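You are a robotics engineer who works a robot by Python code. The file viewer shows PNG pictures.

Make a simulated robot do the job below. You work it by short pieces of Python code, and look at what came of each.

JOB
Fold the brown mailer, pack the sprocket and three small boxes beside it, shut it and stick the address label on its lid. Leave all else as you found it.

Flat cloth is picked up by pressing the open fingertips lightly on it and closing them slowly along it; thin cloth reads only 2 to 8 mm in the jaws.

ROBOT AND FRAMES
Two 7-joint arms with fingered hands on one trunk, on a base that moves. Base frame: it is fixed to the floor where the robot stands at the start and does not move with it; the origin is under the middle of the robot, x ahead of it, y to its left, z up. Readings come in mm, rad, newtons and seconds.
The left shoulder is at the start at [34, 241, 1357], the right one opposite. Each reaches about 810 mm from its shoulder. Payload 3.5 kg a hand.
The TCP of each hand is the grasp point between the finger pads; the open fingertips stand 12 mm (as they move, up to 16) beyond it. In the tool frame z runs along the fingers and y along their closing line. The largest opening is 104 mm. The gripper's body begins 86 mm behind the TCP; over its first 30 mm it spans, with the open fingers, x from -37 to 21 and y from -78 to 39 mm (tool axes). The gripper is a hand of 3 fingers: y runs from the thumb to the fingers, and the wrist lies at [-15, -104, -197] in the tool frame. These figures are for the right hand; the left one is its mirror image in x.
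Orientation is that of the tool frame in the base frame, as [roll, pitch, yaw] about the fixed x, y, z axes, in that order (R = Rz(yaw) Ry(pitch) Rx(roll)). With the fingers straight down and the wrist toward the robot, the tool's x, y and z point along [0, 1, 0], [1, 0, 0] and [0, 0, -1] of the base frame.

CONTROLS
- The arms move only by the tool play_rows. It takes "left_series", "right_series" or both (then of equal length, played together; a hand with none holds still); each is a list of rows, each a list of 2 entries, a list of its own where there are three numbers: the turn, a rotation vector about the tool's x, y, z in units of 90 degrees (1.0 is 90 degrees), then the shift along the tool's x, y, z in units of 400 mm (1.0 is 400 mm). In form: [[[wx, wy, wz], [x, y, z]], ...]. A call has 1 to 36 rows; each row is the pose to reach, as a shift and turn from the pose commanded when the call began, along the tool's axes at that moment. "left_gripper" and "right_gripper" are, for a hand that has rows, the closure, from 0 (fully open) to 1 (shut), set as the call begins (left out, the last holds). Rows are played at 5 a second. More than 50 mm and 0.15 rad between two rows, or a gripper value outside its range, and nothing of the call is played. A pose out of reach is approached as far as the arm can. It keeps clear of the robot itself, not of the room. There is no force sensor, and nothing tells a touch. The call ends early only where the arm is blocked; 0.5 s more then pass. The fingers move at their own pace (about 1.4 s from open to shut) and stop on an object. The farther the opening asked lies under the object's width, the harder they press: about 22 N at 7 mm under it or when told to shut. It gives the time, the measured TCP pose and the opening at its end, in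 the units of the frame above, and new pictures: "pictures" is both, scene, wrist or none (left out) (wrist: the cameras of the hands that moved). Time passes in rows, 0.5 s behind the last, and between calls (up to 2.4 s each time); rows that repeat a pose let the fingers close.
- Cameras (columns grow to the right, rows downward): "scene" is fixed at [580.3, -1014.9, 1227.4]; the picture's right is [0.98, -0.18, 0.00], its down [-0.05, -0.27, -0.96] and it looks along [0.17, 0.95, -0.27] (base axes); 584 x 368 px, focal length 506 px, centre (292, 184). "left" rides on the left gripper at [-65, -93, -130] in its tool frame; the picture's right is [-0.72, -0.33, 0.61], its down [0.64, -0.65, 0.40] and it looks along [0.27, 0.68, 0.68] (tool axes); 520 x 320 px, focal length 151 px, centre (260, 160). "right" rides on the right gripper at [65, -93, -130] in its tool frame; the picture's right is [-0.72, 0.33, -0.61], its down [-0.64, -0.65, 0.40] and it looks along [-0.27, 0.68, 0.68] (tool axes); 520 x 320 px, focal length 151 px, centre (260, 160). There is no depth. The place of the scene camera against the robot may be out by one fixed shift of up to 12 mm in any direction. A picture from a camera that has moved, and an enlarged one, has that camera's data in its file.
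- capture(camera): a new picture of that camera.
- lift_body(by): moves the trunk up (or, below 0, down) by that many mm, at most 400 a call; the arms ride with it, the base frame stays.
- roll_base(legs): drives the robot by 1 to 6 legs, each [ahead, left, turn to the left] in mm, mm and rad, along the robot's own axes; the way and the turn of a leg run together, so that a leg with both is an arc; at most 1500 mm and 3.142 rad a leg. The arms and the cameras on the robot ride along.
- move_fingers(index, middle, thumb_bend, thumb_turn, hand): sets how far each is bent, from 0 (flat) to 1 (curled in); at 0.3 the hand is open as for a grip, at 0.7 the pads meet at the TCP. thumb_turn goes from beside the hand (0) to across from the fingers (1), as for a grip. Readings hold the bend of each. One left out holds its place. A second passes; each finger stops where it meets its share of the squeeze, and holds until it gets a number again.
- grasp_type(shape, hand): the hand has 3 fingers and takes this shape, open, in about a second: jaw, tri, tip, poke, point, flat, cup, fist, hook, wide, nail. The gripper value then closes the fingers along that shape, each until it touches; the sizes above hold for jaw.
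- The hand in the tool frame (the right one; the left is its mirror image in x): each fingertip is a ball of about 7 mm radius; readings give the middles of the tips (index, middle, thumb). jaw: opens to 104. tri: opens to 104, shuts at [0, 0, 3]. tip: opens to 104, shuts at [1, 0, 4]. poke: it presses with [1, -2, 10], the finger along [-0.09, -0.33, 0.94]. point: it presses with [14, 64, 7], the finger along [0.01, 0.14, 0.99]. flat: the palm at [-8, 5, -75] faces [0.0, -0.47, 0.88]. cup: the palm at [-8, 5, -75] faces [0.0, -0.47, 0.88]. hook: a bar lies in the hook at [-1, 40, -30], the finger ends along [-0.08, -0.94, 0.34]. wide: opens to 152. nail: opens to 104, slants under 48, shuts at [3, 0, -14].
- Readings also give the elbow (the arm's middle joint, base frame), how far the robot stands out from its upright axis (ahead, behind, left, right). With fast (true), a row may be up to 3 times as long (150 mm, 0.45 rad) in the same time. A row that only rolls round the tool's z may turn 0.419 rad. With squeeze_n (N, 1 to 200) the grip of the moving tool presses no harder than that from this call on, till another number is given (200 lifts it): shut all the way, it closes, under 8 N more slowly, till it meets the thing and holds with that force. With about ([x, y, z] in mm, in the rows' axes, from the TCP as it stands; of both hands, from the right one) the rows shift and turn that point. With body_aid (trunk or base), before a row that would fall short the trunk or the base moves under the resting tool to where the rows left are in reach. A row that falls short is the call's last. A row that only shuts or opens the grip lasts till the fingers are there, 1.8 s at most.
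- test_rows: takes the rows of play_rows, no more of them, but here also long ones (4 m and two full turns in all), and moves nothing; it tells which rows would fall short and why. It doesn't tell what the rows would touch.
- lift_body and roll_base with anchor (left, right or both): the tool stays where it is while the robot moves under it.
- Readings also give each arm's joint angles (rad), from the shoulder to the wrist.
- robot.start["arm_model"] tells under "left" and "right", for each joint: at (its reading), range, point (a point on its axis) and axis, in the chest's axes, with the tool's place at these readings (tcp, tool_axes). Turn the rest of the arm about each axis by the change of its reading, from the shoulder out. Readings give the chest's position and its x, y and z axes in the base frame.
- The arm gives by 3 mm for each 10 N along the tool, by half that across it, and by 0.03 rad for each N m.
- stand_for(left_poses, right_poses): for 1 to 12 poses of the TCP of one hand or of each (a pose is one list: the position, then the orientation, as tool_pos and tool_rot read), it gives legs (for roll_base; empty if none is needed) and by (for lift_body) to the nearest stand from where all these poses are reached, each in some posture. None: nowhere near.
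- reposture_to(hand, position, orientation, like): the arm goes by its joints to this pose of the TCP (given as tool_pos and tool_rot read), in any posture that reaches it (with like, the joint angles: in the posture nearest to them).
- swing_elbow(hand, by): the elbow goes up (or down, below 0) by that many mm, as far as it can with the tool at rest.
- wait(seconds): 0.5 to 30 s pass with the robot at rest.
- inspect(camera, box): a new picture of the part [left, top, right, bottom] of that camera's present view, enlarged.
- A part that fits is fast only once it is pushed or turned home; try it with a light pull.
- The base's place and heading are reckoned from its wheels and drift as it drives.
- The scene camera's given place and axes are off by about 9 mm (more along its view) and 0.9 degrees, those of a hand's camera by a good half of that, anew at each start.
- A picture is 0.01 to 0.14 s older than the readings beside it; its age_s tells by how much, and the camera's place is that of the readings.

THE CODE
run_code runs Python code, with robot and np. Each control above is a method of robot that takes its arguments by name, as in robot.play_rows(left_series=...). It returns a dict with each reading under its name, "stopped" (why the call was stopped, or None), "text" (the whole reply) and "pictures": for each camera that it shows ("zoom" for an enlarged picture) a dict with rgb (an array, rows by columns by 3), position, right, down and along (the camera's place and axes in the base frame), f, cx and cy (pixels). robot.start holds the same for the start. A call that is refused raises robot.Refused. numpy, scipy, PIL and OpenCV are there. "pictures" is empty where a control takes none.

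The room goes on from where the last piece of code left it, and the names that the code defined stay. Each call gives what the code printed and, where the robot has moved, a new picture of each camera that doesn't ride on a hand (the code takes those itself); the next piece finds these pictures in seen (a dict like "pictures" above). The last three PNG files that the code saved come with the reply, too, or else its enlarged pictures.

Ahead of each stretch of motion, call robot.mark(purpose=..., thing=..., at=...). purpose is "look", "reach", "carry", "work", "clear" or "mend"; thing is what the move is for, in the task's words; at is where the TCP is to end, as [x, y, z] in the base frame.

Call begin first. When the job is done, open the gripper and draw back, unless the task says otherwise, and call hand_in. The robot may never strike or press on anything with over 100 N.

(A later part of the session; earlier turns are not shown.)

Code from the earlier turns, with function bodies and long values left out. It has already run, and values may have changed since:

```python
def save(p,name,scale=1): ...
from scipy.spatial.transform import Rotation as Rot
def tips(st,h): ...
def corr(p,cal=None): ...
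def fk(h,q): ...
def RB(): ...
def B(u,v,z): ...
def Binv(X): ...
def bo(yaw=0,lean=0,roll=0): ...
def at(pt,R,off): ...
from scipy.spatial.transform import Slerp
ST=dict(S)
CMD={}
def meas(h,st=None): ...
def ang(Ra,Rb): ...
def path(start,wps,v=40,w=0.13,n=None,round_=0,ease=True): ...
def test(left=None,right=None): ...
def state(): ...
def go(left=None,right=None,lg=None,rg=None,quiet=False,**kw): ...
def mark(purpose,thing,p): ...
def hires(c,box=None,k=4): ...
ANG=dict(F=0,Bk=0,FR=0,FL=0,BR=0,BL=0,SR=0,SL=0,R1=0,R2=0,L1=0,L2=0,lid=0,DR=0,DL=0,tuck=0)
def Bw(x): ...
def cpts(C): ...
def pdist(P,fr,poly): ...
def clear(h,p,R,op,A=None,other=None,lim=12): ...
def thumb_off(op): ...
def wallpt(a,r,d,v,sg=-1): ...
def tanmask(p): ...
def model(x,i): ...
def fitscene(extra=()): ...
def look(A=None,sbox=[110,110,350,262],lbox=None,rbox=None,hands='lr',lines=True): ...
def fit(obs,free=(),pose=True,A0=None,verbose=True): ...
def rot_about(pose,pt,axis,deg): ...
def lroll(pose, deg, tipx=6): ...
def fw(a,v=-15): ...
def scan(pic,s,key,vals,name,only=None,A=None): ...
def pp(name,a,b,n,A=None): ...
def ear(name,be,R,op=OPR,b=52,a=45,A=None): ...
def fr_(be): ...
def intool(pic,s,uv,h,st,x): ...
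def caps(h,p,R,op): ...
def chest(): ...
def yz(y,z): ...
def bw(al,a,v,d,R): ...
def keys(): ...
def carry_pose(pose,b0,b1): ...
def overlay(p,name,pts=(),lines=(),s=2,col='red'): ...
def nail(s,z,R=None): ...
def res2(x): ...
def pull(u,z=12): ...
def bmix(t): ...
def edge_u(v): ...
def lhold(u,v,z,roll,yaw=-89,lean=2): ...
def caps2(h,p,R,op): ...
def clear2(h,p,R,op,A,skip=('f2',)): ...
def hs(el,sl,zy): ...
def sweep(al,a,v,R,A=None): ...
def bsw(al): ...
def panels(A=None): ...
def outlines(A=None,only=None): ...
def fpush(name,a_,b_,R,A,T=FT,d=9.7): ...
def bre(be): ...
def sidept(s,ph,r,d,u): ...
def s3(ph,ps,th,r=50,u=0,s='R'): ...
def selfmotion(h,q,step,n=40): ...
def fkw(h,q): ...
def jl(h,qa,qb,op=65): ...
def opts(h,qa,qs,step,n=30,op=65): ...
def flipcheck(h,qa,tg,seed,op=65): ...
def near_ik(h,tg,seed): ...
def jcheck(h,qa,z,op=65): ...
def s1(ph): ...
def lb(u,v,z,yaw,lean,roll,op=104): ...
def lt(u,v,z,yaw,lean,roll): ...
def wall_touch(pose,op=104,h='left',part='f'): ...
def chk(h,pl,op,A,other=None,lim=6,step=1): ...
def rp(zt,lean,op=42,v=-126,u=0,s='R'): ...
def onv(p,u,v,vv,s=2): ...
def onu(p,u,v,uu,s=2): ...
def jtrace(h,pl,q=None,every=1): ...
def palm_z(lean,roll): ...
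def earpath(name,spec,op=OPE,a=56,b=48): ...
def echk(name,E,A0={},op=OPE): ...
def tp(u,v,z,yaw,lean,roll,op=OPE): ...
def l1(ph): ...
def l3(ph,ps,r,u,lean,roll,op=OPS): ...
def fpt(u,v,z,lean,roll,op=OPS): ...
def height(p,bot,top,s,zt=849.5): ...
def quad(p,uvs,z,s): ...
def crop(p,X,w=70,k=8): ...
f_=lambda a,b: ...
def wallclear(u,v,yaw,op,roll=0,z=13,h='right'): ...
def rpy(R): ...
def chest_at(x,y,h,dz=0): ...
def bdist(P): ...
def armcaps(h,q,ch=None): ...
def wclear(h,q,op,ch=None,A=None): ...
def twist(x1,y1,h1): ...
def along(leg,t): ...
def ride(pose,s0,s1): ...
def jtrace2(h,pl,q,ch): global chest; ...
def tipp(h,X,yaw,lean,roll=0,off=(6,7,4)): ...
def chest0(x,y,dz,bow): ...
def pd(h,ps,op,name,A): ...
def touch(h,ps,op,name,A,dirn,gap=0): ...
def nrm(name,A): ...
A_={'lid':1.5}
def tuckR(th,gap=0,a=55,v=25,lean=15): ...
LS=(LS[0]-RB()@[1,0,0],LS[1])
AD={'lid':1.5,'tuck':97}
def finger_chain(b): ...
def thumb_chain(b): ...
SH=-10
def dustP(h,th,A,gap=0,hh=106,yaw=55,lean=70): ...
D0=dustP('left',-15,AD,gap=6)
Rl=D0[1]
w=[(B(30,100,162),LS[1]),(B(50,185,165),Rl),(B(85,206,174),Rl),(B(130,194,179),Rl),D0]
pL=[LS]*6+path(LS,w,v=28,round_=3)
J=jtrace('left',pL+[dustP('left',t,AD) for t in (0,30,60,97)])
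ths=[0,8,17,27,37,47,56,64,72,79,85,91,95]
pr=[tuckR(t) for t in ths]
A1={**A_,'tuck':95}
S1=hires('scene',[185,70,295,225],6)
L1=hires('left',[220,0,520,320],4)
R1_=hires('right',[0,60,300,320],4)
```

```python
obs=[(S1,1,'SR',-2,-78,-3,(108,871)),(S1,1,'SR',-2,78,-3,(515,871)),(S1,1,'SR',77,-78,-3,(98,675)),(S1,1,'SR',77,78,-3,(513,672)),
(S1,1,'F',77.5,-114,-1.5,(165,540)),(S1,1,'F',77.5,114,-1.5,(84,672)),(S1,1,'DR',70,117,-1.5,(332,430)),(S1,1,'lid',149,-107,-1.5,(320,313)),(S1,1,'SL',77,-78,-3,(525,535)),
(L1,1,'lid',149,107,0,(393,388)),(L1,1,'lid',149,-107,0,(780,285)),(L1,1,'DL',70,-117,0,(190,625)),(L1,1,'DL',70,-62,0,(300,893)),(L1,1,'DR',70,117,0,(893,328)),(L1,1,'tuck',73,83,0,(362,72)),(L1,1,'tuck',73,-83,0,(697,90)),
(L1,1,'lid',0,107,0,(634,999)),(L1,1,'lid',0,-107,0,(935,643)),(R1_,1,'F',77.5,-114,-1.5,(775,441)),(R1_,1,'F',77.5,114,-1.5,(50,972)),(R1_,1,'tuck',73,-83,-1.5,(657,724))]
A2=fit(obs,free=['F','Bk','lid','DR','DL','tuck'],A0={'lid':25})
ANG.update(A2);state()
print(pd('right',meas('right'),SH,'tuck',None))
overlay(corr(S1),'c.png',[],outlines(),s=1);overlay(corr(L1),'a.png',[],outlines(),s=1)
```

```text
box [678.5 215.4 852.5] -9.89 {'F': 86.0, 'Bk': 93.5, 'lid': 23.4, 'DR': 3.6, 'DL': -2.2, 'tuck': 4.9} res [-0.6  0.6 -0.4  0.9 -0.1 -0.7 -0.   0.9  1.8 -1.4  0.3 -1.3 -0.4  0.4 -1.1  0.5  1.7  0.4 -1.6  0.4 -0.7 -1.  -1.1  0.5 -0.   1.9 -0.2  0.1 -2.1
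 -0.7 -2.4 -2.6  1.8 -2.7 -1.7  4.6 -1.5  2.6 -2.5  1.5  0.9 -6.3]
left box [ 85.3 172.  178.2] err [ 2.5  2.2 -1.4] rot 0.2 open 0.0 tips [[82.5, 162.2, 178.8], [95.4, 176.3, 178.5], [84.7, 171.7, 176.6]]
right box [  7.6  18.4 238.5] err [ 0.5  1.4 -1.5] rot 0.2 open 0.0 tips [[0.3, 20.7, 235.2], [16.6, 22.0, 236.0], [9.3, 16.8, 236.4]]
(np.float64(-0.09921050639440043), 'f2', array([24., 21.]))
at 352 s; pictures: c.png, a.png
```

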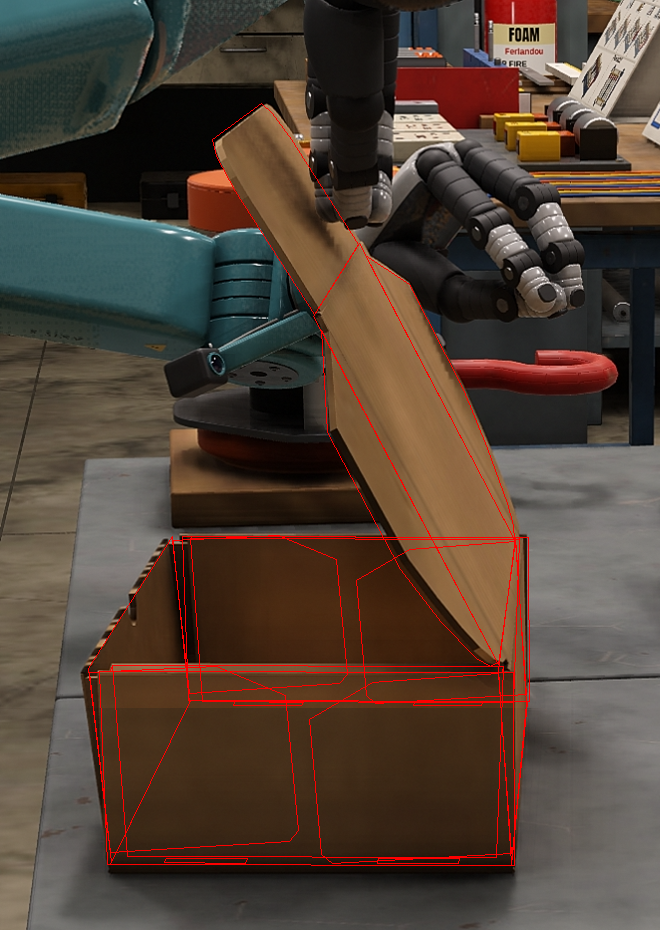

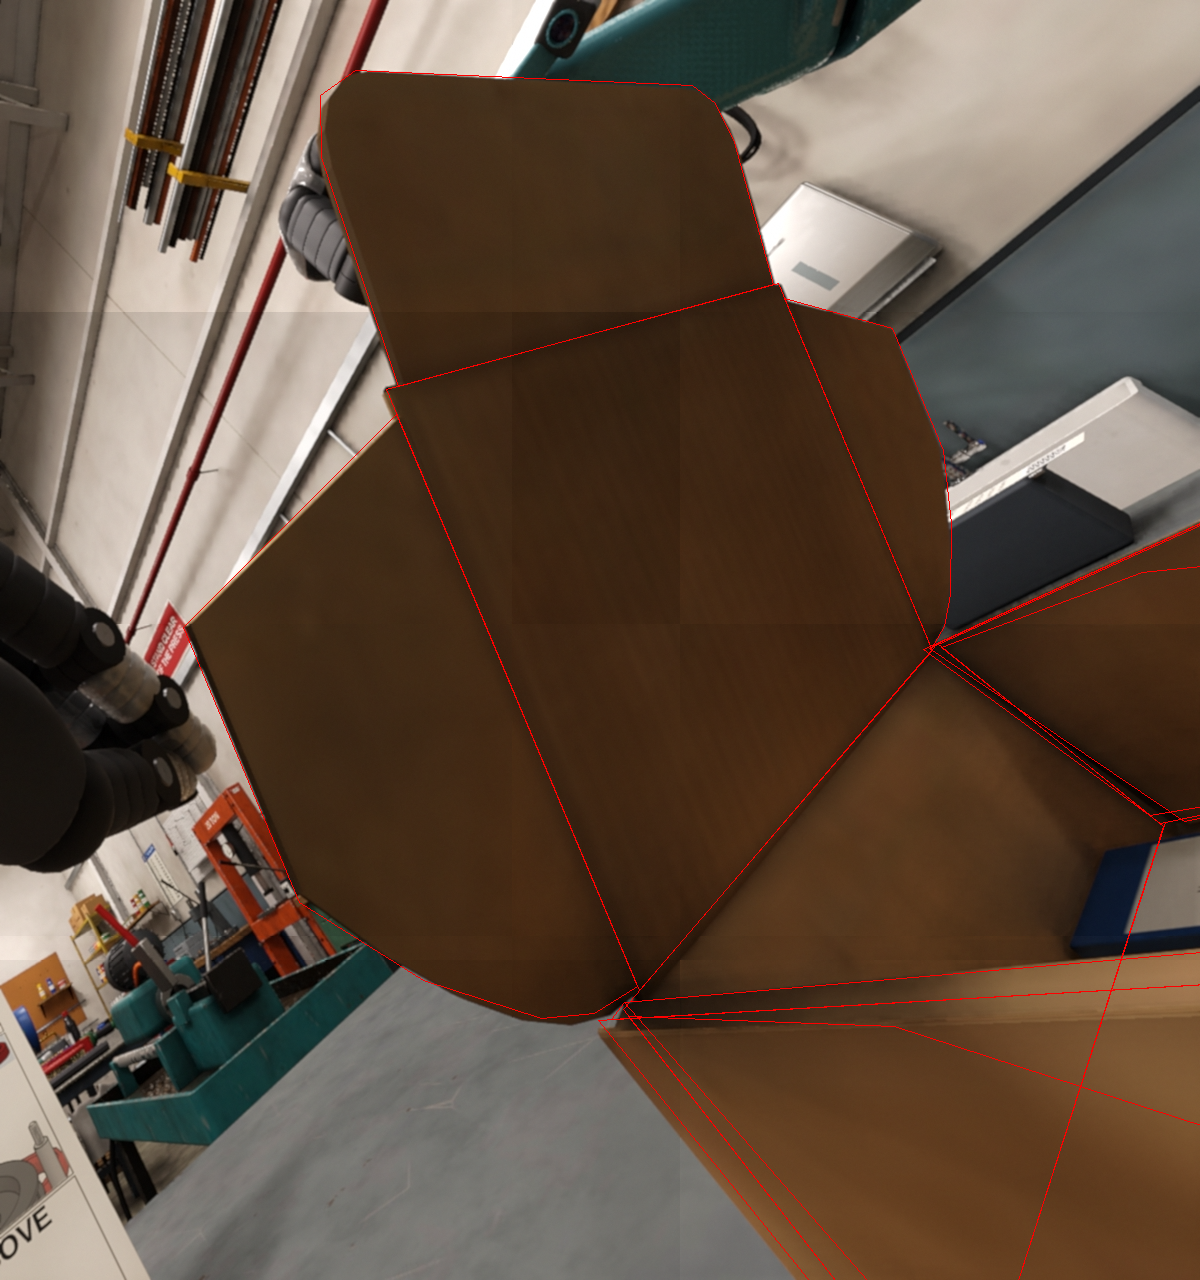

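```python
def tuckP(A,beta,a=48,v=-55,lag=0,back=0):
    fr=panels({**A,'tuck':A['tuck']-lag})['tuck'][0];e,l,n=RB()@fr[1],RB()@fr[2],RB()@fr[3];b=np.radians(beta)
    z=-e*np.sin(b)+l*np.cos(b);y=-n;R=np.stack([np.cross(y,z),y,z],1)
    return at(pp('tuck',a,v,-1.5,A)+[0,0,1.5],R,[-1,0,3.5+back])
for beta in (30,50,70):
    print('beta',beta,'rot from now',np.degrees(ang(CMD['right'][1],tuckP({'Bk':90,'lid':10,'tuck':0},beta)[1])).round())
    pl=path(CMD['right'],[tuckP({'Bk':90,'lid':10,'tuck':0},beta)]);q=jtrace('right',pl)[-1]
    for th in (0,25,50,75,100):
        A={'Bk':91,'lid':10,'tuck':th};ps=tuckP(A,beta);q=near_ik('right',ps,q);x,Rx,P,_=fk('right',q);cp,cR=chest()
        c=clear('right',*ps,3,A,lim=25);c.pop('tuck',0)
        print('  ',th,q.round(2).tolist(),(cR@P[3]+cp).round(),(cR@P[5]+cp).round(),c)
```

```text
beta 30 rot from now 99.0
   0 [0.33, 0.2, -0.24, 2.07, 0.56, -0.99, 0.9] [ 345.  -92. 1034.] [ 559.   -3. 1190.] {}
   25 [0.13, 0.25, -0.31, 2.08, 0.58, -0.47, 0.53] [ 288. -106. 1021.] [ 524.    3. 1126.] {}
   50 [0.18, 0.49, -0.6, 1.9, 0.73, 0.22, 0.2] [ 297. -168. 1044.] [ 518.    4. 1052.] {}
   75 [0.31, 0.51, -0.8, 1.57, 0.41, 0.78, 0.24] [ 330. -167. 1052.] [544.  -1. 983.] {}
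   100 [0.48, 0.38, -0.87, 1.11, 0.17, 1.29, 0.14] [ 375. -128. 1057.] [596. -10. 931.] {'F': ('cam', 11), 'FR': ('cam', 8), 'SR': ('cam', 6), 'R1': ('cam', 11), 'R2': ('cam', 16)}
beta 50 rot from now 96.0
   0 [0.51, 0.21, -0.41, 2.12, 0.29, -1.36, 1.0] [ 393.  -88. 1057.] [ 556.   39. 1246.] {}
   25 [0.24, 0.28, -0.51, 2.22, -0.11, -0.86, 0.97] [ 317. -108. 1028.] [ 498.   49. 1172.] {}
   50 [-0.04, 0.14, -0.42, 2.07, -0.65, -0.16, 1.04] [ 236.  -73. 1011.] [ 476.   53. 1080.] {}
   75 [-0.09, -0.14, -0.14, 1.71, -0.63, 0.67, 0.63] [ 220.    4. 1013.] [495.  50. 987.] {}
   100 [0.16, -0.09, -0.12, 1.17, -0.46, 1.3, 0.23] [ 296.   -9. 1017.] [551.  40. 911.] {'F': ('cam', 3), 'FR': ('cam', 6), 'SR': ('cam', 10), 'R1': ('cam', 14), 'R2': ('cam', 14), 'table': ('wrist', 22)}
beta 70 rot from now 96.0
   0 [0.74, 0.19, -0.63, 2.05, 0.13, -1.69, 1.02] [ 446.  -76. 1095.] [ 558.   97. 1284.] {}
   25 [0.6, 0.37, -0.93, 2.22, -0.37, -1.41, 1.22] [ 404. -124. 1073.] [ 485.  110. 1203.] {}
   50 [0.5, 0.47, -1.19, 2.09, -1.07, -1.2, 1.57] [ 371. -149. 1063.] [ 453.  116. 1099.] {}
   75 [0.6, 0.45, -1.46, 1.71, -1.63, -1.37, 2.0] [ 389. -143. 1071.] [467. 113. 990.] {}
   100 [0.69, 0.26, -1.61, 1.1, -1.95, -1.72, 2.28] [ 414.  -87. 1071.] [525. 103. 897.] {'F': ('wrist', -8), 'FR': ('wrist', -6), 'SR': ('wrist', -2), 'R1': ('wrist', 0), 'R2': ('wrist', 2), 'table': ('wrist', 15)}
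at 352 s; pictures: none, as the robot has not moved
```

```python
AE={'Bk':89,'lid':6,'tuck':0,'DL':-2,'DR':4}
PRE=tuckP(AE,38,back=66);print(Binv(PRE[0]))
R0_=CMD['right'][1];Rm=Slerp([0,1],Rot.from_matrix([R0_,PRE[1]]))
pr=path(CMD['right'],[(B(55,10,268),Rm(.12).as_matrix()),(B(85,-25,335),Rm(.45).as_matrix()),(B(65,-90,335),Rm(.85).as_matrix()),PRE],v=30,w=.14,round_=4)
D0=dustP('left',-2,AE,gap=18)
pL=path(CMD['left'],[D0],n=5)
print(Binv(D0[0]),len(pr))
for i,b in enumerate(pr):
    op=min(70,15*(i+1));print(Binv(b[0]).round(),clear('right',*b,op,AE,lim=15),pd('right',b,op,'tuck',None)[0].round())
test(pL,pr);J=jtrace('right',pr);print(J[-1].round(2))
```

```text
[  58.9 -109.2  317.3]
[118.8 166.7 187.5] 14
[ 20.  15. 247.] {'tuck': ('f', 15)} 16.0
[ 45.  11. 262.] {'tuck': ('f', -9)} 45.0
[ 59.   5. 278.] {'tuck': ('f', -9)} 60.0
[ 67.  -4. 294.] {'tuck': ('t1', -8)} 68.0
[ 74. -12. 310.] {'tuck': ('t2', -6)} 76.0
[ 81. -20. 326.] {'tuck': ('t2', 1)} 87.0
[ 83. -31. 335.] {'tuck': ('t2', 11)} 90.0
[ 79. -44. 335.] {'tuck': ('t2', 14)} 83.0
[ 75. -57. 335.] {} 78.0
[ 71. -69. 335.] {} 73.0
[ 67. -82. 335.] {} 70.0
[ 64. -94. 331.] {} 65.0
[  60. -104.  322.] {} 58.0
[  59. -109.  317.] {} 55.0
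left hand would fall short: row 3, 4, 5, 6, 7, 8, 9, 10, 11, 12, 13, 14 (row 3: the arm is stretched; short by 7.0 mm and 0.035 rad; the last pose is in reach with the trunk moved by -150.0 mm; with body_aid the robot looks for a place from which the rows are in reach)
left fingertips at the last pose, as now bent (base frame): [[818.0, 353.0, 1040.0], [835.0, 363.0, 1039.0], [825.0, 361.0, 1038.0]]
right fingertips at the last pose, as now bent (base frame): [[721.0, 106.0, 1173.0], [719.0, 95.0, 1160.0], [715.0, 100.0, 1167.0]]
[ 0.6  0.5 -0.3  2.1  0.7 -1.2  1.1]
at 352 s; pictures: scene
```

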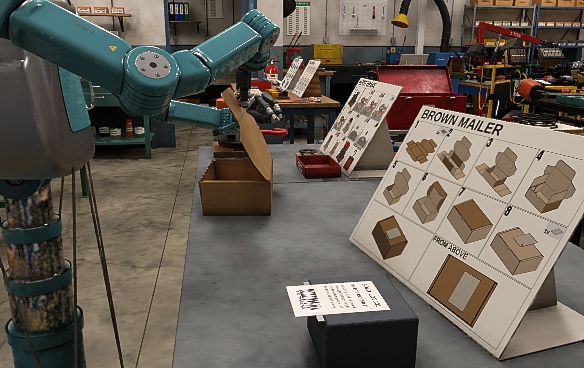

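```python
pr=path(CMD['right'],[(B(55,10,266),Rm(.08).as_matrix()),(B(103,0,292),Rm(.22).as_matrix()),(B(100,-28,340),Rm(.48).as_matrix()),(B(68,-90,338),Rm(.87).as_matrix()),PRE],v=30,w=.14,round_=4)
D0=dustP('left',-2,AE,gap=14,yaw=42)
pL=path(CMD['left'],[D0],n=5)
print(Binv(D0[0]),len(pr))
for i,b in enumerate(pr):
    op=min(62,15*(i+1));print(Binv(b[0]).round(),clear('right',*b,op,AE,lim=15))
test(pL,pr)
for th in(-2,10,20,30,45,60,75,90,97):
    ps=dustP('left',th,AE,yaw=42);A={**AE,'DL':th};print(th,Binv(ps[0]).round(),pd('left',ps,SH,'DL',A))
```

```text
[133.1 165.6 188.8] 15
[ 20.  15. 247.] {'tuck': ('t0', 15)}
[ 45.  12. 260.] {'tuck': ('f', -8)}
[ 69.   7. 274.] {'tuck': ('f', -6)}
[ 94.   2. 287.] {'tuck': ('t2', 15)}
[102.  -5. 301.] {}
[102. -14. 315.] {}
[101. -22. 330.] {'tuck': ('t2', 15)}
[ 98. -31. 340.] {}
[ 92. -43. 340.] {}
[ 86. -56. 339.] {}
[ 79. -68. 339.] {}
[ 73. -80. 338.] {}
[ 67. -92. 336.] {}
[  62. -103.  323.] {}
[  59. -109.  317.] {}
every row is in reach
left fingertips at the last pose, as now bent (base frame): [[834.0, 349.0, 1041.0], [848.0, 361.0, 1041.0], [839.0, 357.0, 1039.0]]
right fingertips at the last pose, as now bent (base frame): [[721.0, 106.0, 1173.0], [719.0, 95.0, 1160.0], [715.0, 100.0, 1167.0]]
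-2 [104. 167. 186.] (np.float64(0.026880315390357623), 't1', array([ 79., -91.]))
10 [ 85. 170. 185.] (np.float64(0.027184163384841753), 't1', array([ 77., -90.]))
20 [ 71. 169. 183.] (np.float64(0.007700279230810736), 't1', array([ 73., -90.]))
30 [ 58. 167. 182.] (np.float64(0.024524728488302117), 't1', array([ 74., -90.]))
45 [ 42. 159. 181.] (np.float64(0.007020625564210903), 'f1', array([  53., -125.]))
60 [ 31. 150. 180.] (np.float64(0.00743823090168938), 'f1', array([  54., -125.]))
75 [ 22. 139. 179.] (np.float64(0.0077501432706323925), 'f1', array([  54., -125.]))
90 [ 18. 125. 179.] (np.float64(0.007798697513297981), 'f1', array([  54., -125.]))
97 [ 16. 118. 179.] (np.float64(0.008447280523050438), 'f1', array([  54., -125.]))
at 352 s; pictures: scene
```

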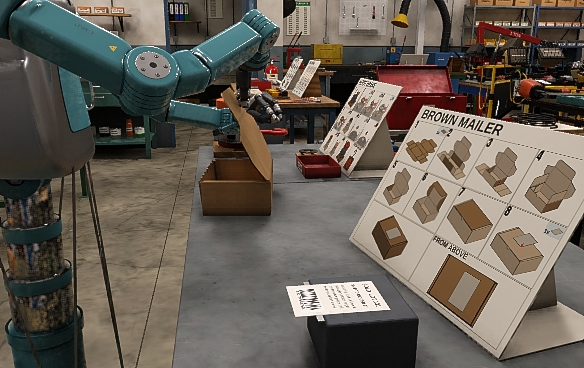

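```python
D0=(B(117,171,187),D0[1]);pL=path(CMD['left'],[D0],n=4)
mark('mend','tuck flap of the mailer',PRE[0])
go(pL,pr,rg=0.42)
S1=hires('scene',[185,60,305,225],6);overlay(corr(S1),'c.png',[],outlines(AE),s=1)
L1=hires('left',[220,0,520,320],3);overlay(corr(L1),'a.png',[],outlines(AE),s=1)
R1_=hires('right',[40,40,360,320],3);overlay(corr(R1_),'b.png',tips(ST,'right'),outlines(AE),s=1)
```

```text
left box [116.3 172.9 186.8] err [-0.4  2.  -0.2] rot 0.4 open 0.0 tips [[113.7, 163.1, 187.4], [126.3, 177.5, 187.1], [115.7, 172.6, 185.2]]
right box [  58.6 -108.5  317.8] err [-0.2  0.7  0.5] rot 0.1 open 59.0 tips [[95.0, -101.6, 323.5], [96.0, -112.0, 310.1], [20.9, -105.6, 312.1]]
at 356 s; pictures: scene, c.png, a.png, b.png
```

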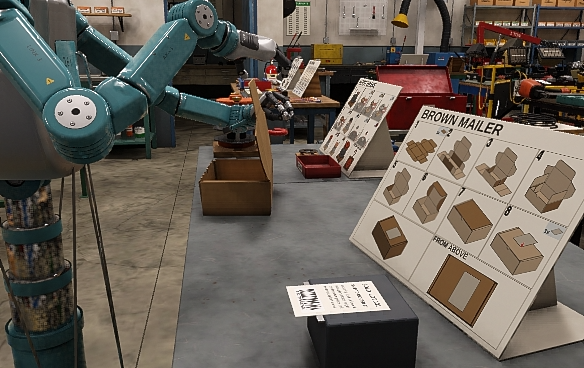

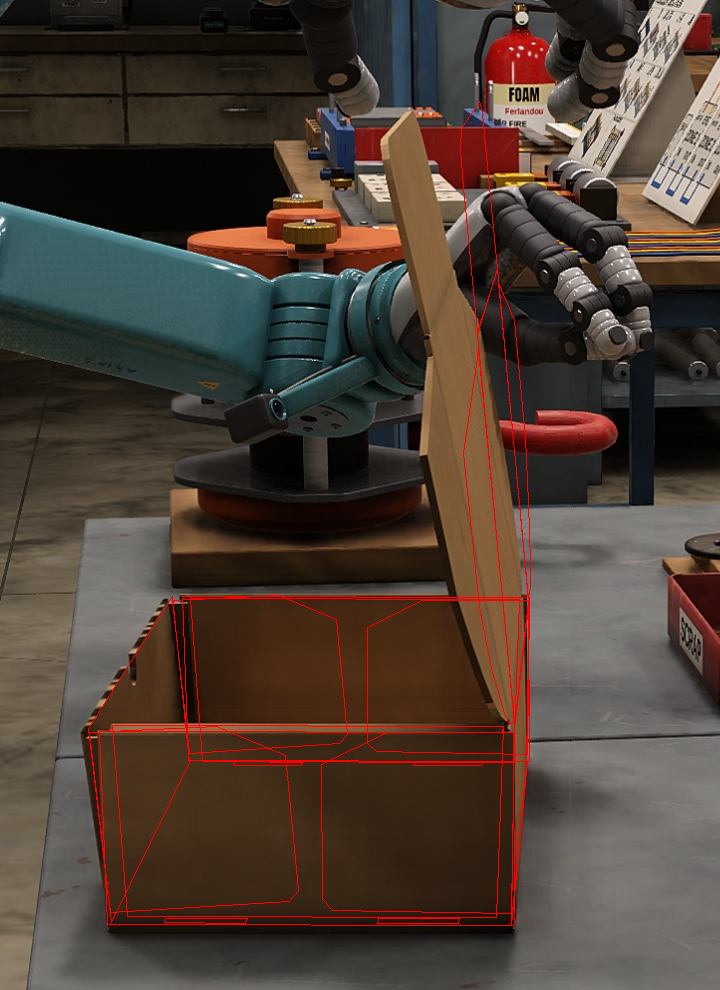

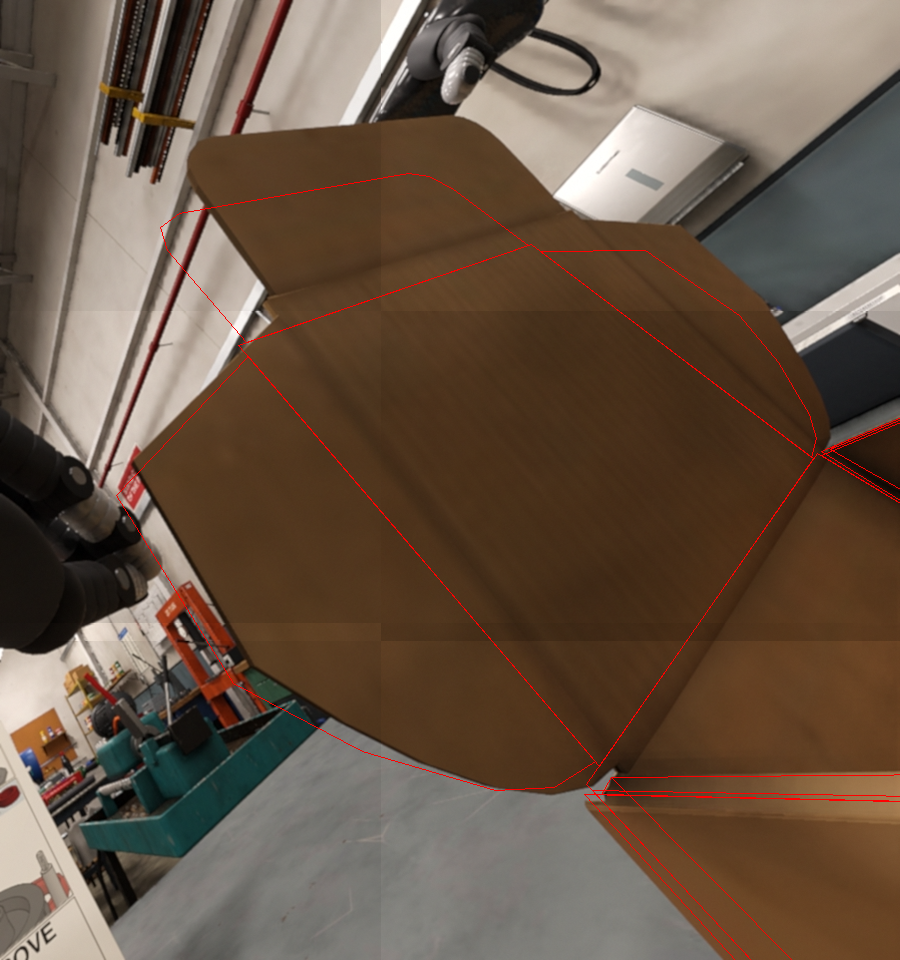

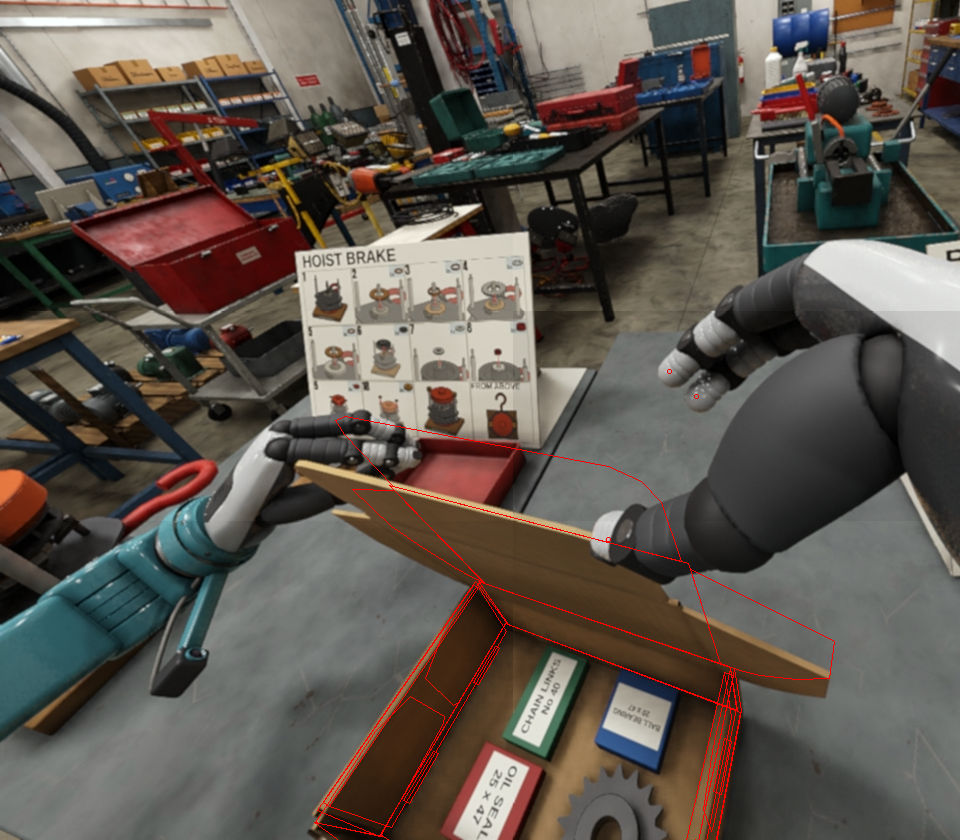

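```python
obs=[(S1,1,'SR',-2,-78,-3,(108,931)),(S1,1,'SR',-2,78,-3,(515,931)),(S1,1,'SR',77,-78,-3,(98,735)),(S1,1,'SR',77,78,-3,(513,732)),
(S1,1,'F',77.5,-114,-1.5,(165,600)),(S1,1,'F',77.5,114,-1.5,(84,732)),(S1,1,'DR',70,117,-1.5,(424,455)),(S1,1,'lid',149,-107,-1.5,(428,335)),(S1,1,'SL',77,-78,-3,(525,595)),(S1,1,'tuck',73,83,-1.5,(410,110)),(S1,1,'Bk',77.5,-114,-1.5,(508,724)),
(L1,1,'lid',149,107,0,(264,298)),(L1,1,'lid',149,-107,0,(571,210)),(L1,1,'DL',70,-117,0,(138,463)),(L1,1,'DL',70,-62,0,(248,665)),(L1,1,'DR',70,117,0,(680,224)),(L1,1,'tuck',73,83,0,(212,137)),(L1,1,'tuck',73,-83,0,(455,116)),
(R1_,1,'tuck',73,83,-1.5,(305,463)),(R1_,1,'DR',70,117,-1.5,(828,686)),(R1_,1,'lid',149,-107,-1.5,(676,602)),(R1_,1,'DL',70,-117,-1.5,(334,512))]
A2=fit(obs,free=['F','Bk','lid','DR','DL','tuck'],A0={'lid':12,'Bk':90})
ANG.update(A2)
overlay(corr(S1),'c.png',[],outlines(),s=1);overlay(corr(R1_),'b.png',[],outlines(),s=1)
G=tuckP(dict(ANG),38,a=46);P1=tuckP(dict(ANG),38,a=46,back=38)
pr=path(CMD['right'],[P1,G],v=22)
for b in pr: print(Binv(b[0]).round(),clear('right',*b,59,None,lim=15))
```

```text
box [678.  214.8 852.5] -9.57 {'F': 85.6, 'Bk': 91.5, 'lid': 9.8, 'DR': 4.5, 'DL': -0.4, 'tuck': 1.6} res [-0.5  0.9 -0.1  0.9  0.  -0.4  0.2  1.  -0.  -1.1 -0.2 -1.  -0.7  1.8  0.2  1.8  0.6  0.4  0.3 -0.2  0.8  1.9  1.1 -0.1 -0.4 -0.6 -1.3 -0.9  2.8
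  2.7  3.3  0.3 -2.6 -1.1 -2.1 -1.9 -2.4 -2.1  2.8 -5.1  1.3 -0.5 -0.3 -1.6]
[  52. -104.  312.] {'tuck': ('t2', 14)}
[ 39. -93. 301.] {}
[ 32. -81. 290.] {}
[ 35. -65. 278.] {}
[ 36. -57. 272.] {}
at 356 s; pictures: c.png, b.png
```

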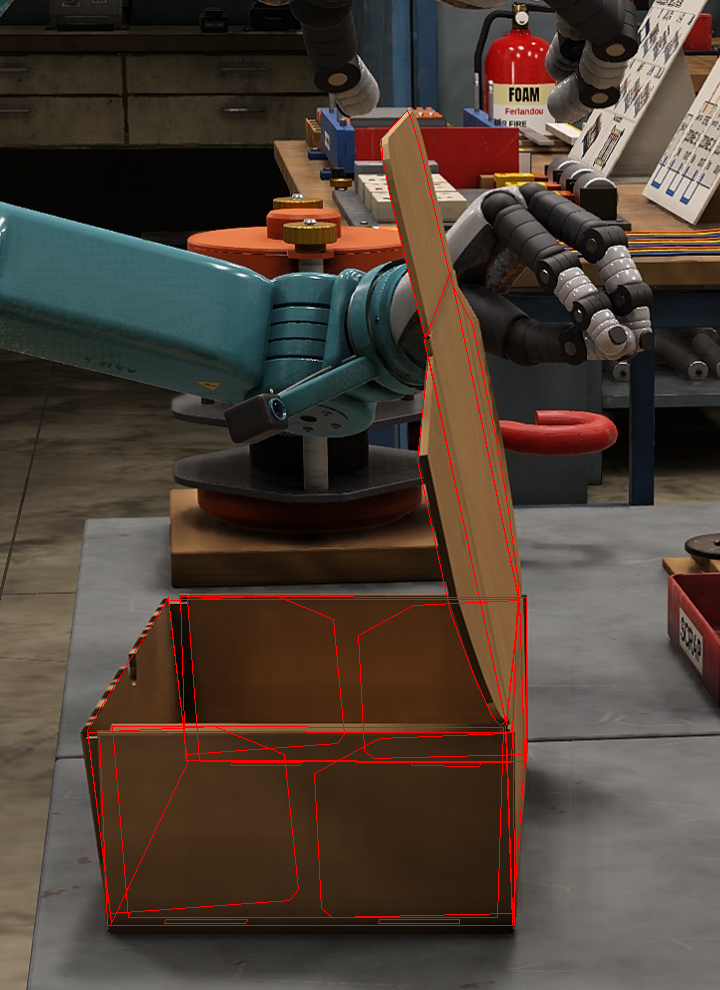

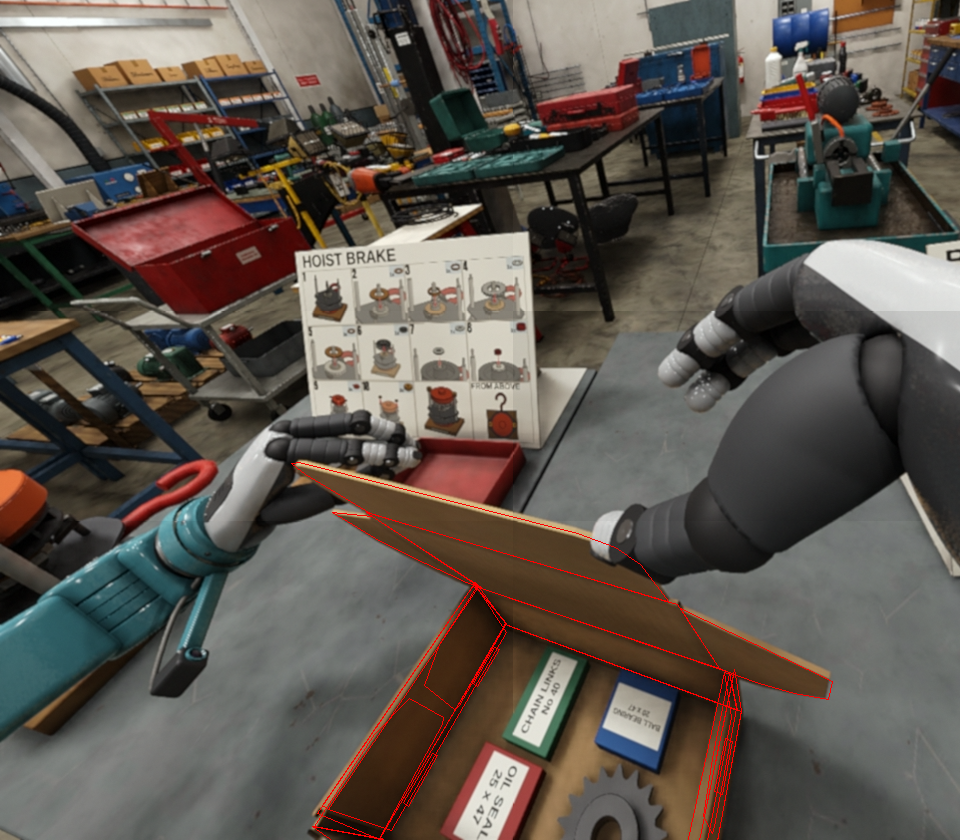

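```python
mark('reach','tuck flap of the mailer',G[0])
go(right=pr,quiet=True)
go(right=[G]*3,rg=1.0,squeeze_n=20)
def tuckA(th): return {**ANG,'lid':np.interp(th,[0,60],[ANG['lid'],6]),'tuck':th}
pf=[]
for th in [5,11,18,26,34,42,50,58,66,74,82,88,92]:
    A=tuckA(th);ps=tuckP(A,38,a=46,lag=np.interp(th,[0,20,55,92],[0,-3,-3,10]));ps=(ps[0]-[0,0,min(1.5,th/15)],ps[1]);pf.append(ps)
    c=clear('right',*ps,3,A,lim=25);c.pop('tuck',0);print(th,Binv(ps[0]).round(),c)
test(right=pf)
o=look(hands='r',sbox=[140,20,380,240],rbox=[60,20,420,320])
```

```text
left box [117.6 173.  186.8] err [-0.5  2.2 -0.2] rot 0.4 open 0.0 tips [[114.9, 163.3, 187.4], [127.6, 177.6, 187.1], [117.0, 172.8, 185.2]]
right box [ 36.7 -56.7 271.9] err [0.5 0.4 0.3] rot 0.3 open 0.0 tips [[40.2, -53.4, 273.0], [43.5, -60.9, 259.1], [28.8, -55.3, 268.0]]
5 [ 35. -57. 271.] {}
11 [ 31. -57. 269.] {}
18 [ 27. -57. 267.] {}
26 [ 23. -57. 263.] {}
34 [ 19. -57. 260.] {}
42 [ 16. -57. 255.] {}
50 [ 13. -57. 250.] {}
58 [ 11. -57. 245.] {}
66 [  9. -57. 239.] {}
74 [  7. -57. 233.] {}
82 [  7. -57. 226.] {}
88 [  7. -57. 221.] {}
92 [  7. -57. 218.] {}
every row is in reach
right fingertips at the last pose, as now bent (base frame): [[677.0, 162.0, 1074.0], [689.0, 151.0, 1074.0], [679.0, 160.0, 1062.0]]
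at 361 s; pictures: scene, c.png, b.png
```

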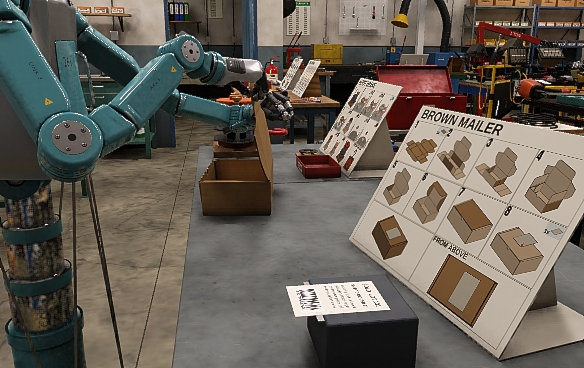

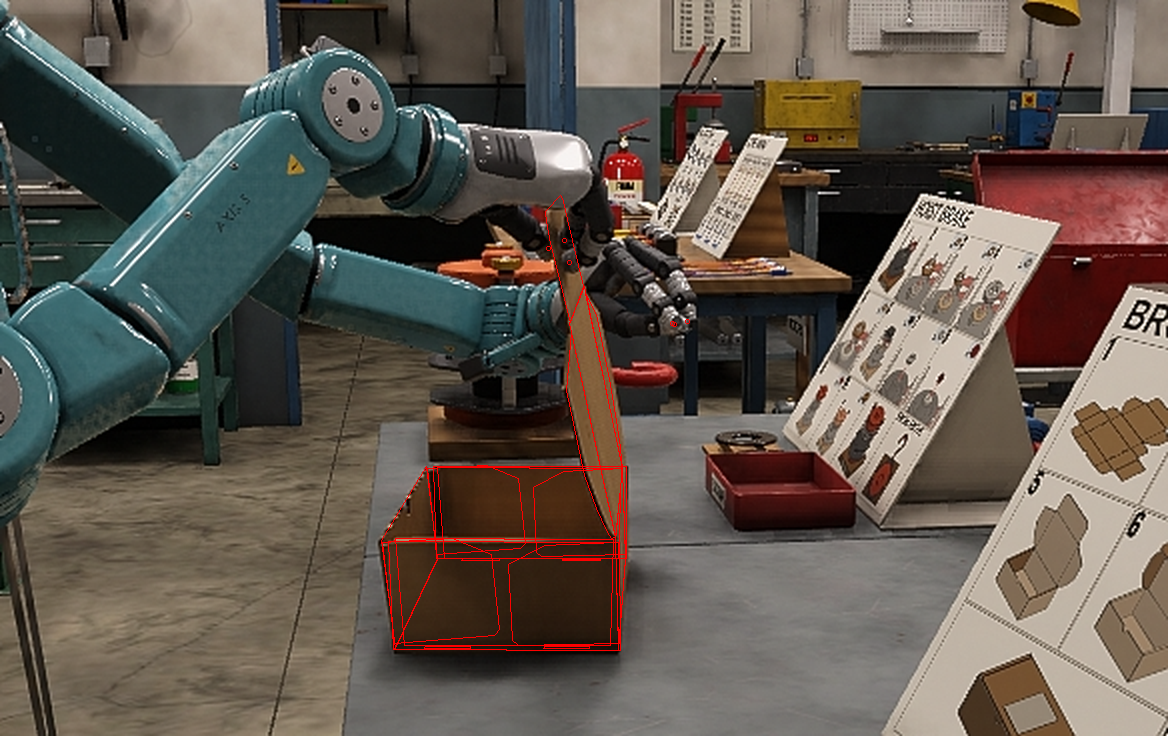

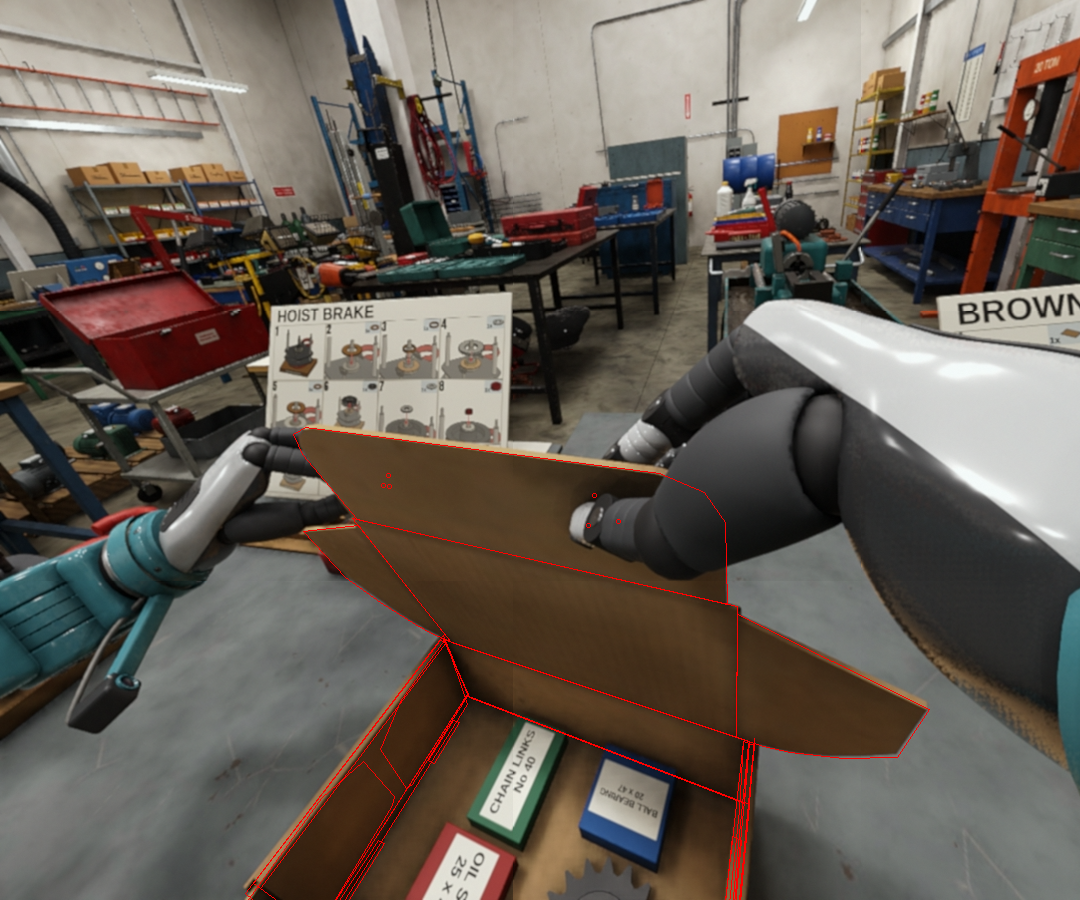

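```python
mark('work','fold the tuck flap of the mailer',pf[-1][0])
go(right=pf)
A=tuckA(92)
o=look(A,hands='lr',sbox=[140,20,380,240],lbox=[180,0,520,320],rbox=[60,20,420,320])
```

```text
left box [117.1 173.5 187.9] err [-0.9  2.7  0.9] rot 0.4 open 0.0 tips [[114.5, 163.7, 188.5], [127.1, 178.0, 188.2], [116.5, 173.2, 186.3]]
right box [  3.8 -56.9 220.8] err [-3.1  0.8  3.2] rot 0.8 open 0.0 tips [[1.2, -51.4, 226.8], [14.5, -59.1, 225.9], [5.1, -56.1, 213.7]]
at 364 s; pictures: scene, c.png, a.png, b.png
```

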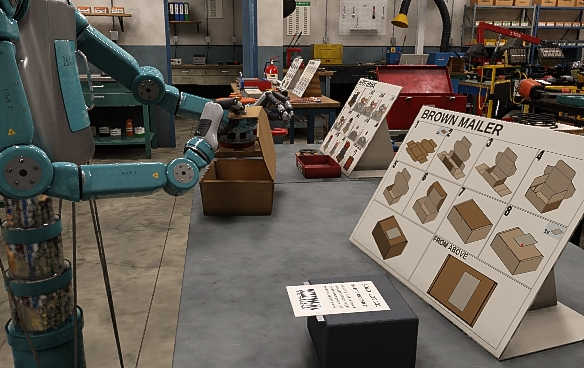

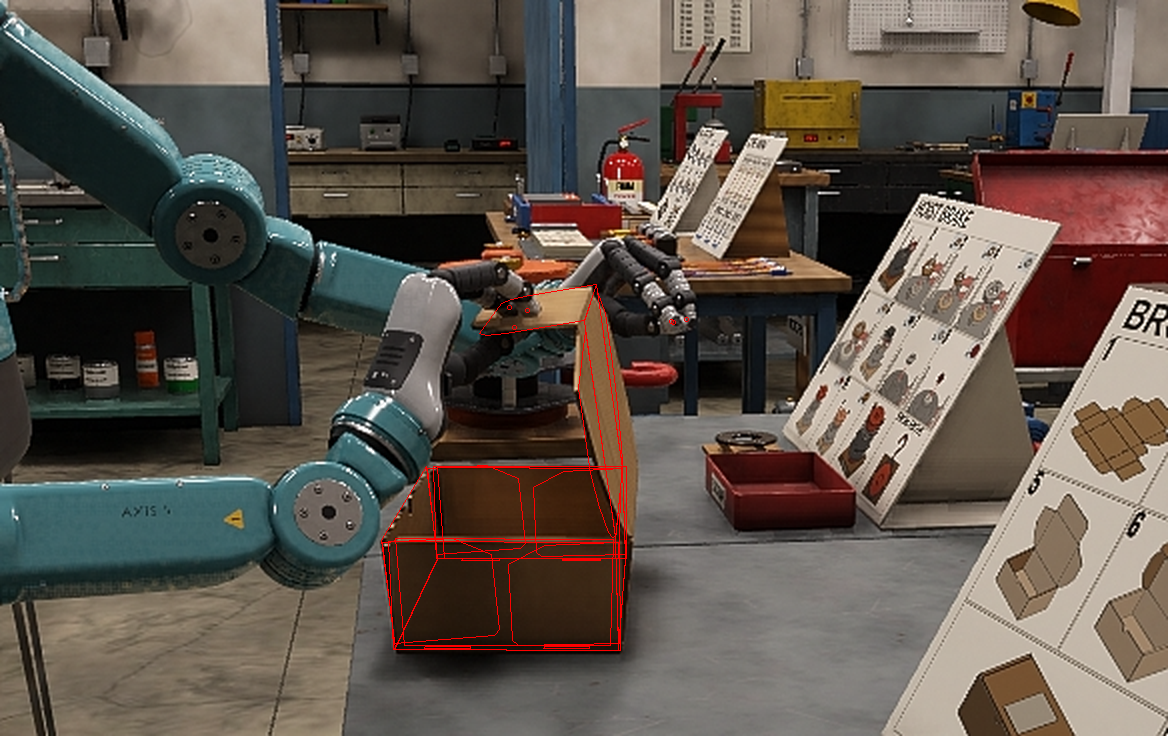

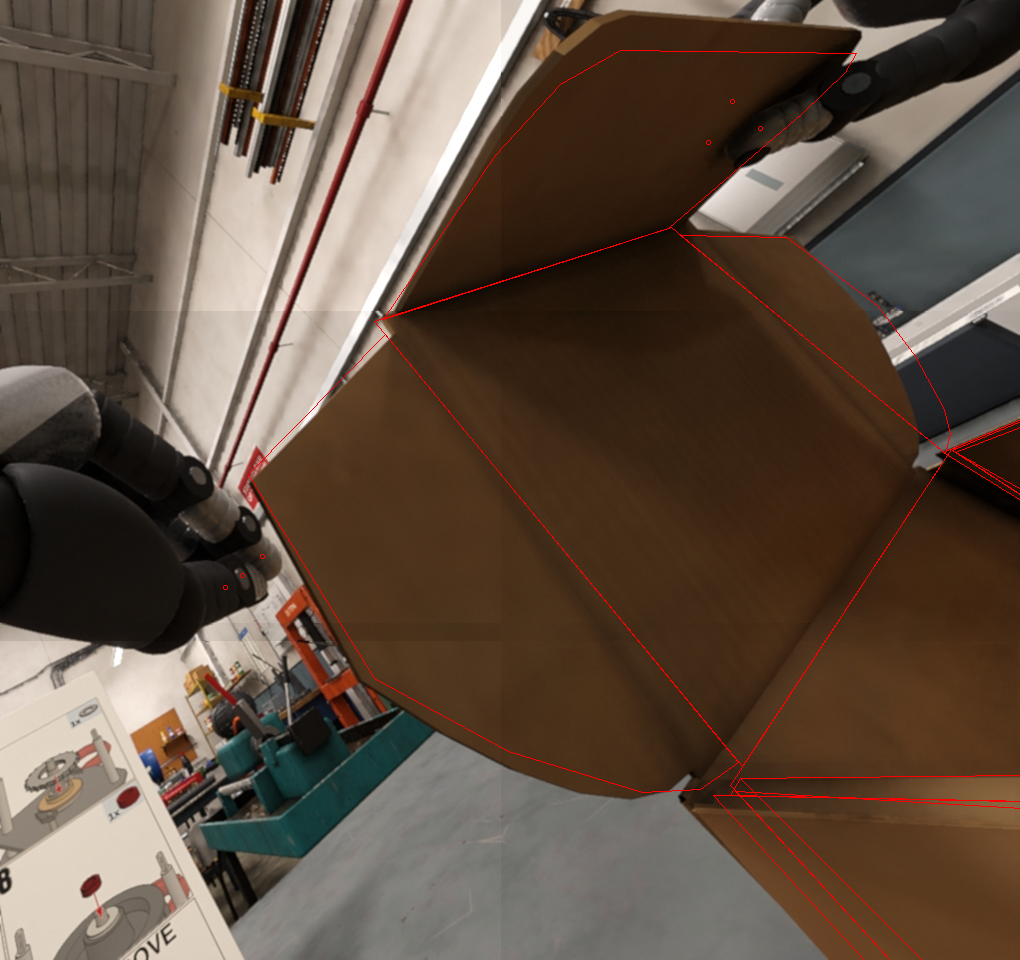

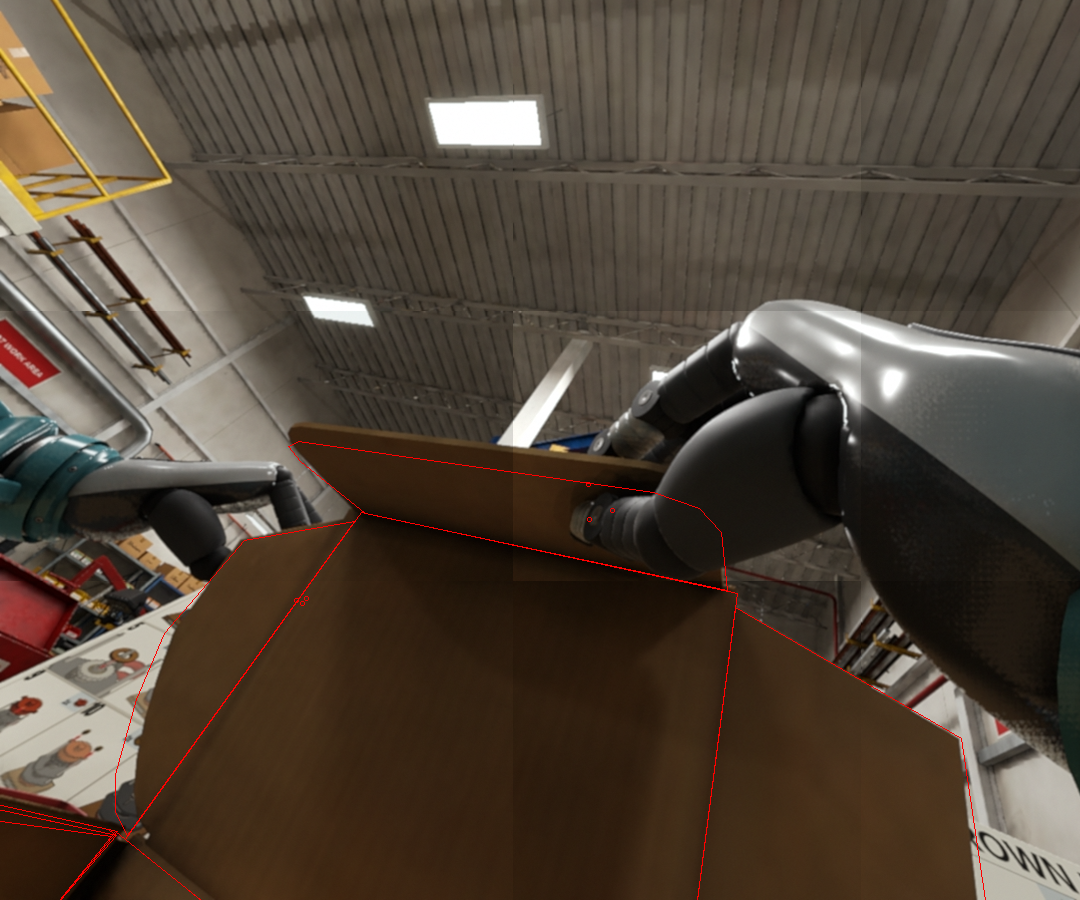

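```python
Ll,Rr_,Ss=o['l'],o['r'],o['s']
obs=[(Ll,1,'DL',70,-117,0,(250,482)),(Ll,1,'DL',70,-62,0,(360,683)),(Ll,1,'lid',149,107,0,(380,316)),(Ll,1,'lid',0,107,0,(693,775)),(Ll,1,'lid',0,-107,0,(920,466)),(Ll,1,'DR',70,117,0,(790,236)),(Ll,1,'tuck',73,83,0,(622,14)),(Ll,1,'SL',77,-78,-3,(681,797)),
(Rr_,1,'tuck',73,83,-1.5,(297,427)),(Rr_,1,'lid',149,-107,0,(735,592)),(Rr_,1,'DR',70,117,0,(961,739)),(Rr_,1,'DL',70,-117,0,(243,540)),
(Ss,2,'SR',-2,-78,-3,(396,654)),(Ss,2,'SR',-2,78,-3,(622,654)),(Ss,2,'F',77.5,-114,-1.5,(428,468)),(Ss,2,'Bk',77.5,-114,-1.5,(630,538))]
A2=fit(obs,free=['Bk','lid','DR','DL','tuck'],A0={'lid':15,'Bk':84,'tuck':85});ANG.update(A2)
def dustP(h,th,A,gap=0,hh=106,yaw=40,lean=70,ov=26):
    name,k,s=('DR',-1,1) if h=='right' else ('DL',1,-1);A={**A,name:th};R=bo(s*yaw,lean,0)
    lat=R[:,0]*s;fw=np.cross(lat,[0,0,1.])*s
    w=np.clip((th-35)/30,0,1)
    X=(1-w)*(pp(name,70,-k*hh,-1.5,A)+fw*ov-lat*10)+w*pp(name,49,-k*hh,-12,A);d=(1-w)*lat+w*nrm(name,A)
    return touch(h,at(X,R,[0,0,4]),SH,name,A,d,gap)
AL={'Bk':ANG['Bk'],'lid':ANG['lid']}
for th in(-2,8,18,28,38,48,58,68,78,88,98):
    ps=dustP('left',th,AL);A={**AL,'DL':th};print(th,Binv(ps[0]).round(),pd('left',ps,SH,'DL',A),clear('left',*ps,SH,A,other=('right',*CMD['right'],0),lim=15),clear('right',*CMD['right'],3,A).get('DL'))
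print(Binv(CMD['left'][0]))
```

```text
box [681.7 215.9 852.5] -10.25 {'Bk': 87.2, 'lid': 16.0, 'DR': 1.9, 'DL': -0.9, 'tuck': 81.9} res [-0.4  0.4  1.   1.8  0.7  0.7  1.8 -2.   0.6  0.7  1.2  1.7  0.1  0.2  1.8  3.  -0.  -0.4 -0.8 -0.7 -0.4  2.2 -0.9  2.8  0.1 -0.8  0.7 -0.1  2.9
 -1.4 -0.5  1.6]
-2 [ 87. 174. 181.] (np.float64(0.049376032575864315), 't1', array([ 77., -86.])) {'DL': ('t1', 0)} None
8 [ 75. 174. 179.] (np.float64(0.0012817898224941615), 't1', array([ 76., -86.])) {'DL': ('t1', 0)} None
18 [ 64. 171. 176.] (np.float64(0.003032071639074374), 't1', array([ 74., -86.])) {'DL': ('t1', 0)} None
28 [ 53. 167. 173.] (np.float64(0.005509522813090584), 't1', array([ 72., -86.])) {'DL': ('t1', 0)} None
38 [ 42. 160. 171.] (np.float64(0.0009938923759733598), 't1', array([ 71., -87.])) {'DL': ('t1', 0)} None
48 [ 32. 153. 171.] (np.float64(0.03823289603245428), 't1', array([ 70., -89.])) {'DL': ('t1', 0)} None
58 [ 23. 148. 172.] (np.float64(0.03556304338822258), 'f1', array([  47., -124.])) {'DL': ('f', 0)} None
68 [ 15. 143. 171.] (np.float64(0.03744256011610858), 'f1', array([  49., -125.])) {'DL': ('f', 0)} None
78 [ 10. 135. 170.] (np.float64(0.039143315152216474), 'f1', array([  50., -125.])) {'DL': ('f', 0)} None
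88 [  7. 127. 169.] (np.float64(0.04144481761109731), 'f1', array([  51., -125.])) {'DL': ('f', 0)} None
98 [  4. 118. 169.] (np.float64(0.044243848690994625), 'f1', array([  51., -125.])) {'DL': ('f', 0), 'tuck': ('f', 8)} None
[112.8 170.6 187. ]
at 364 s; pictures: none, as the robot has not moved
```

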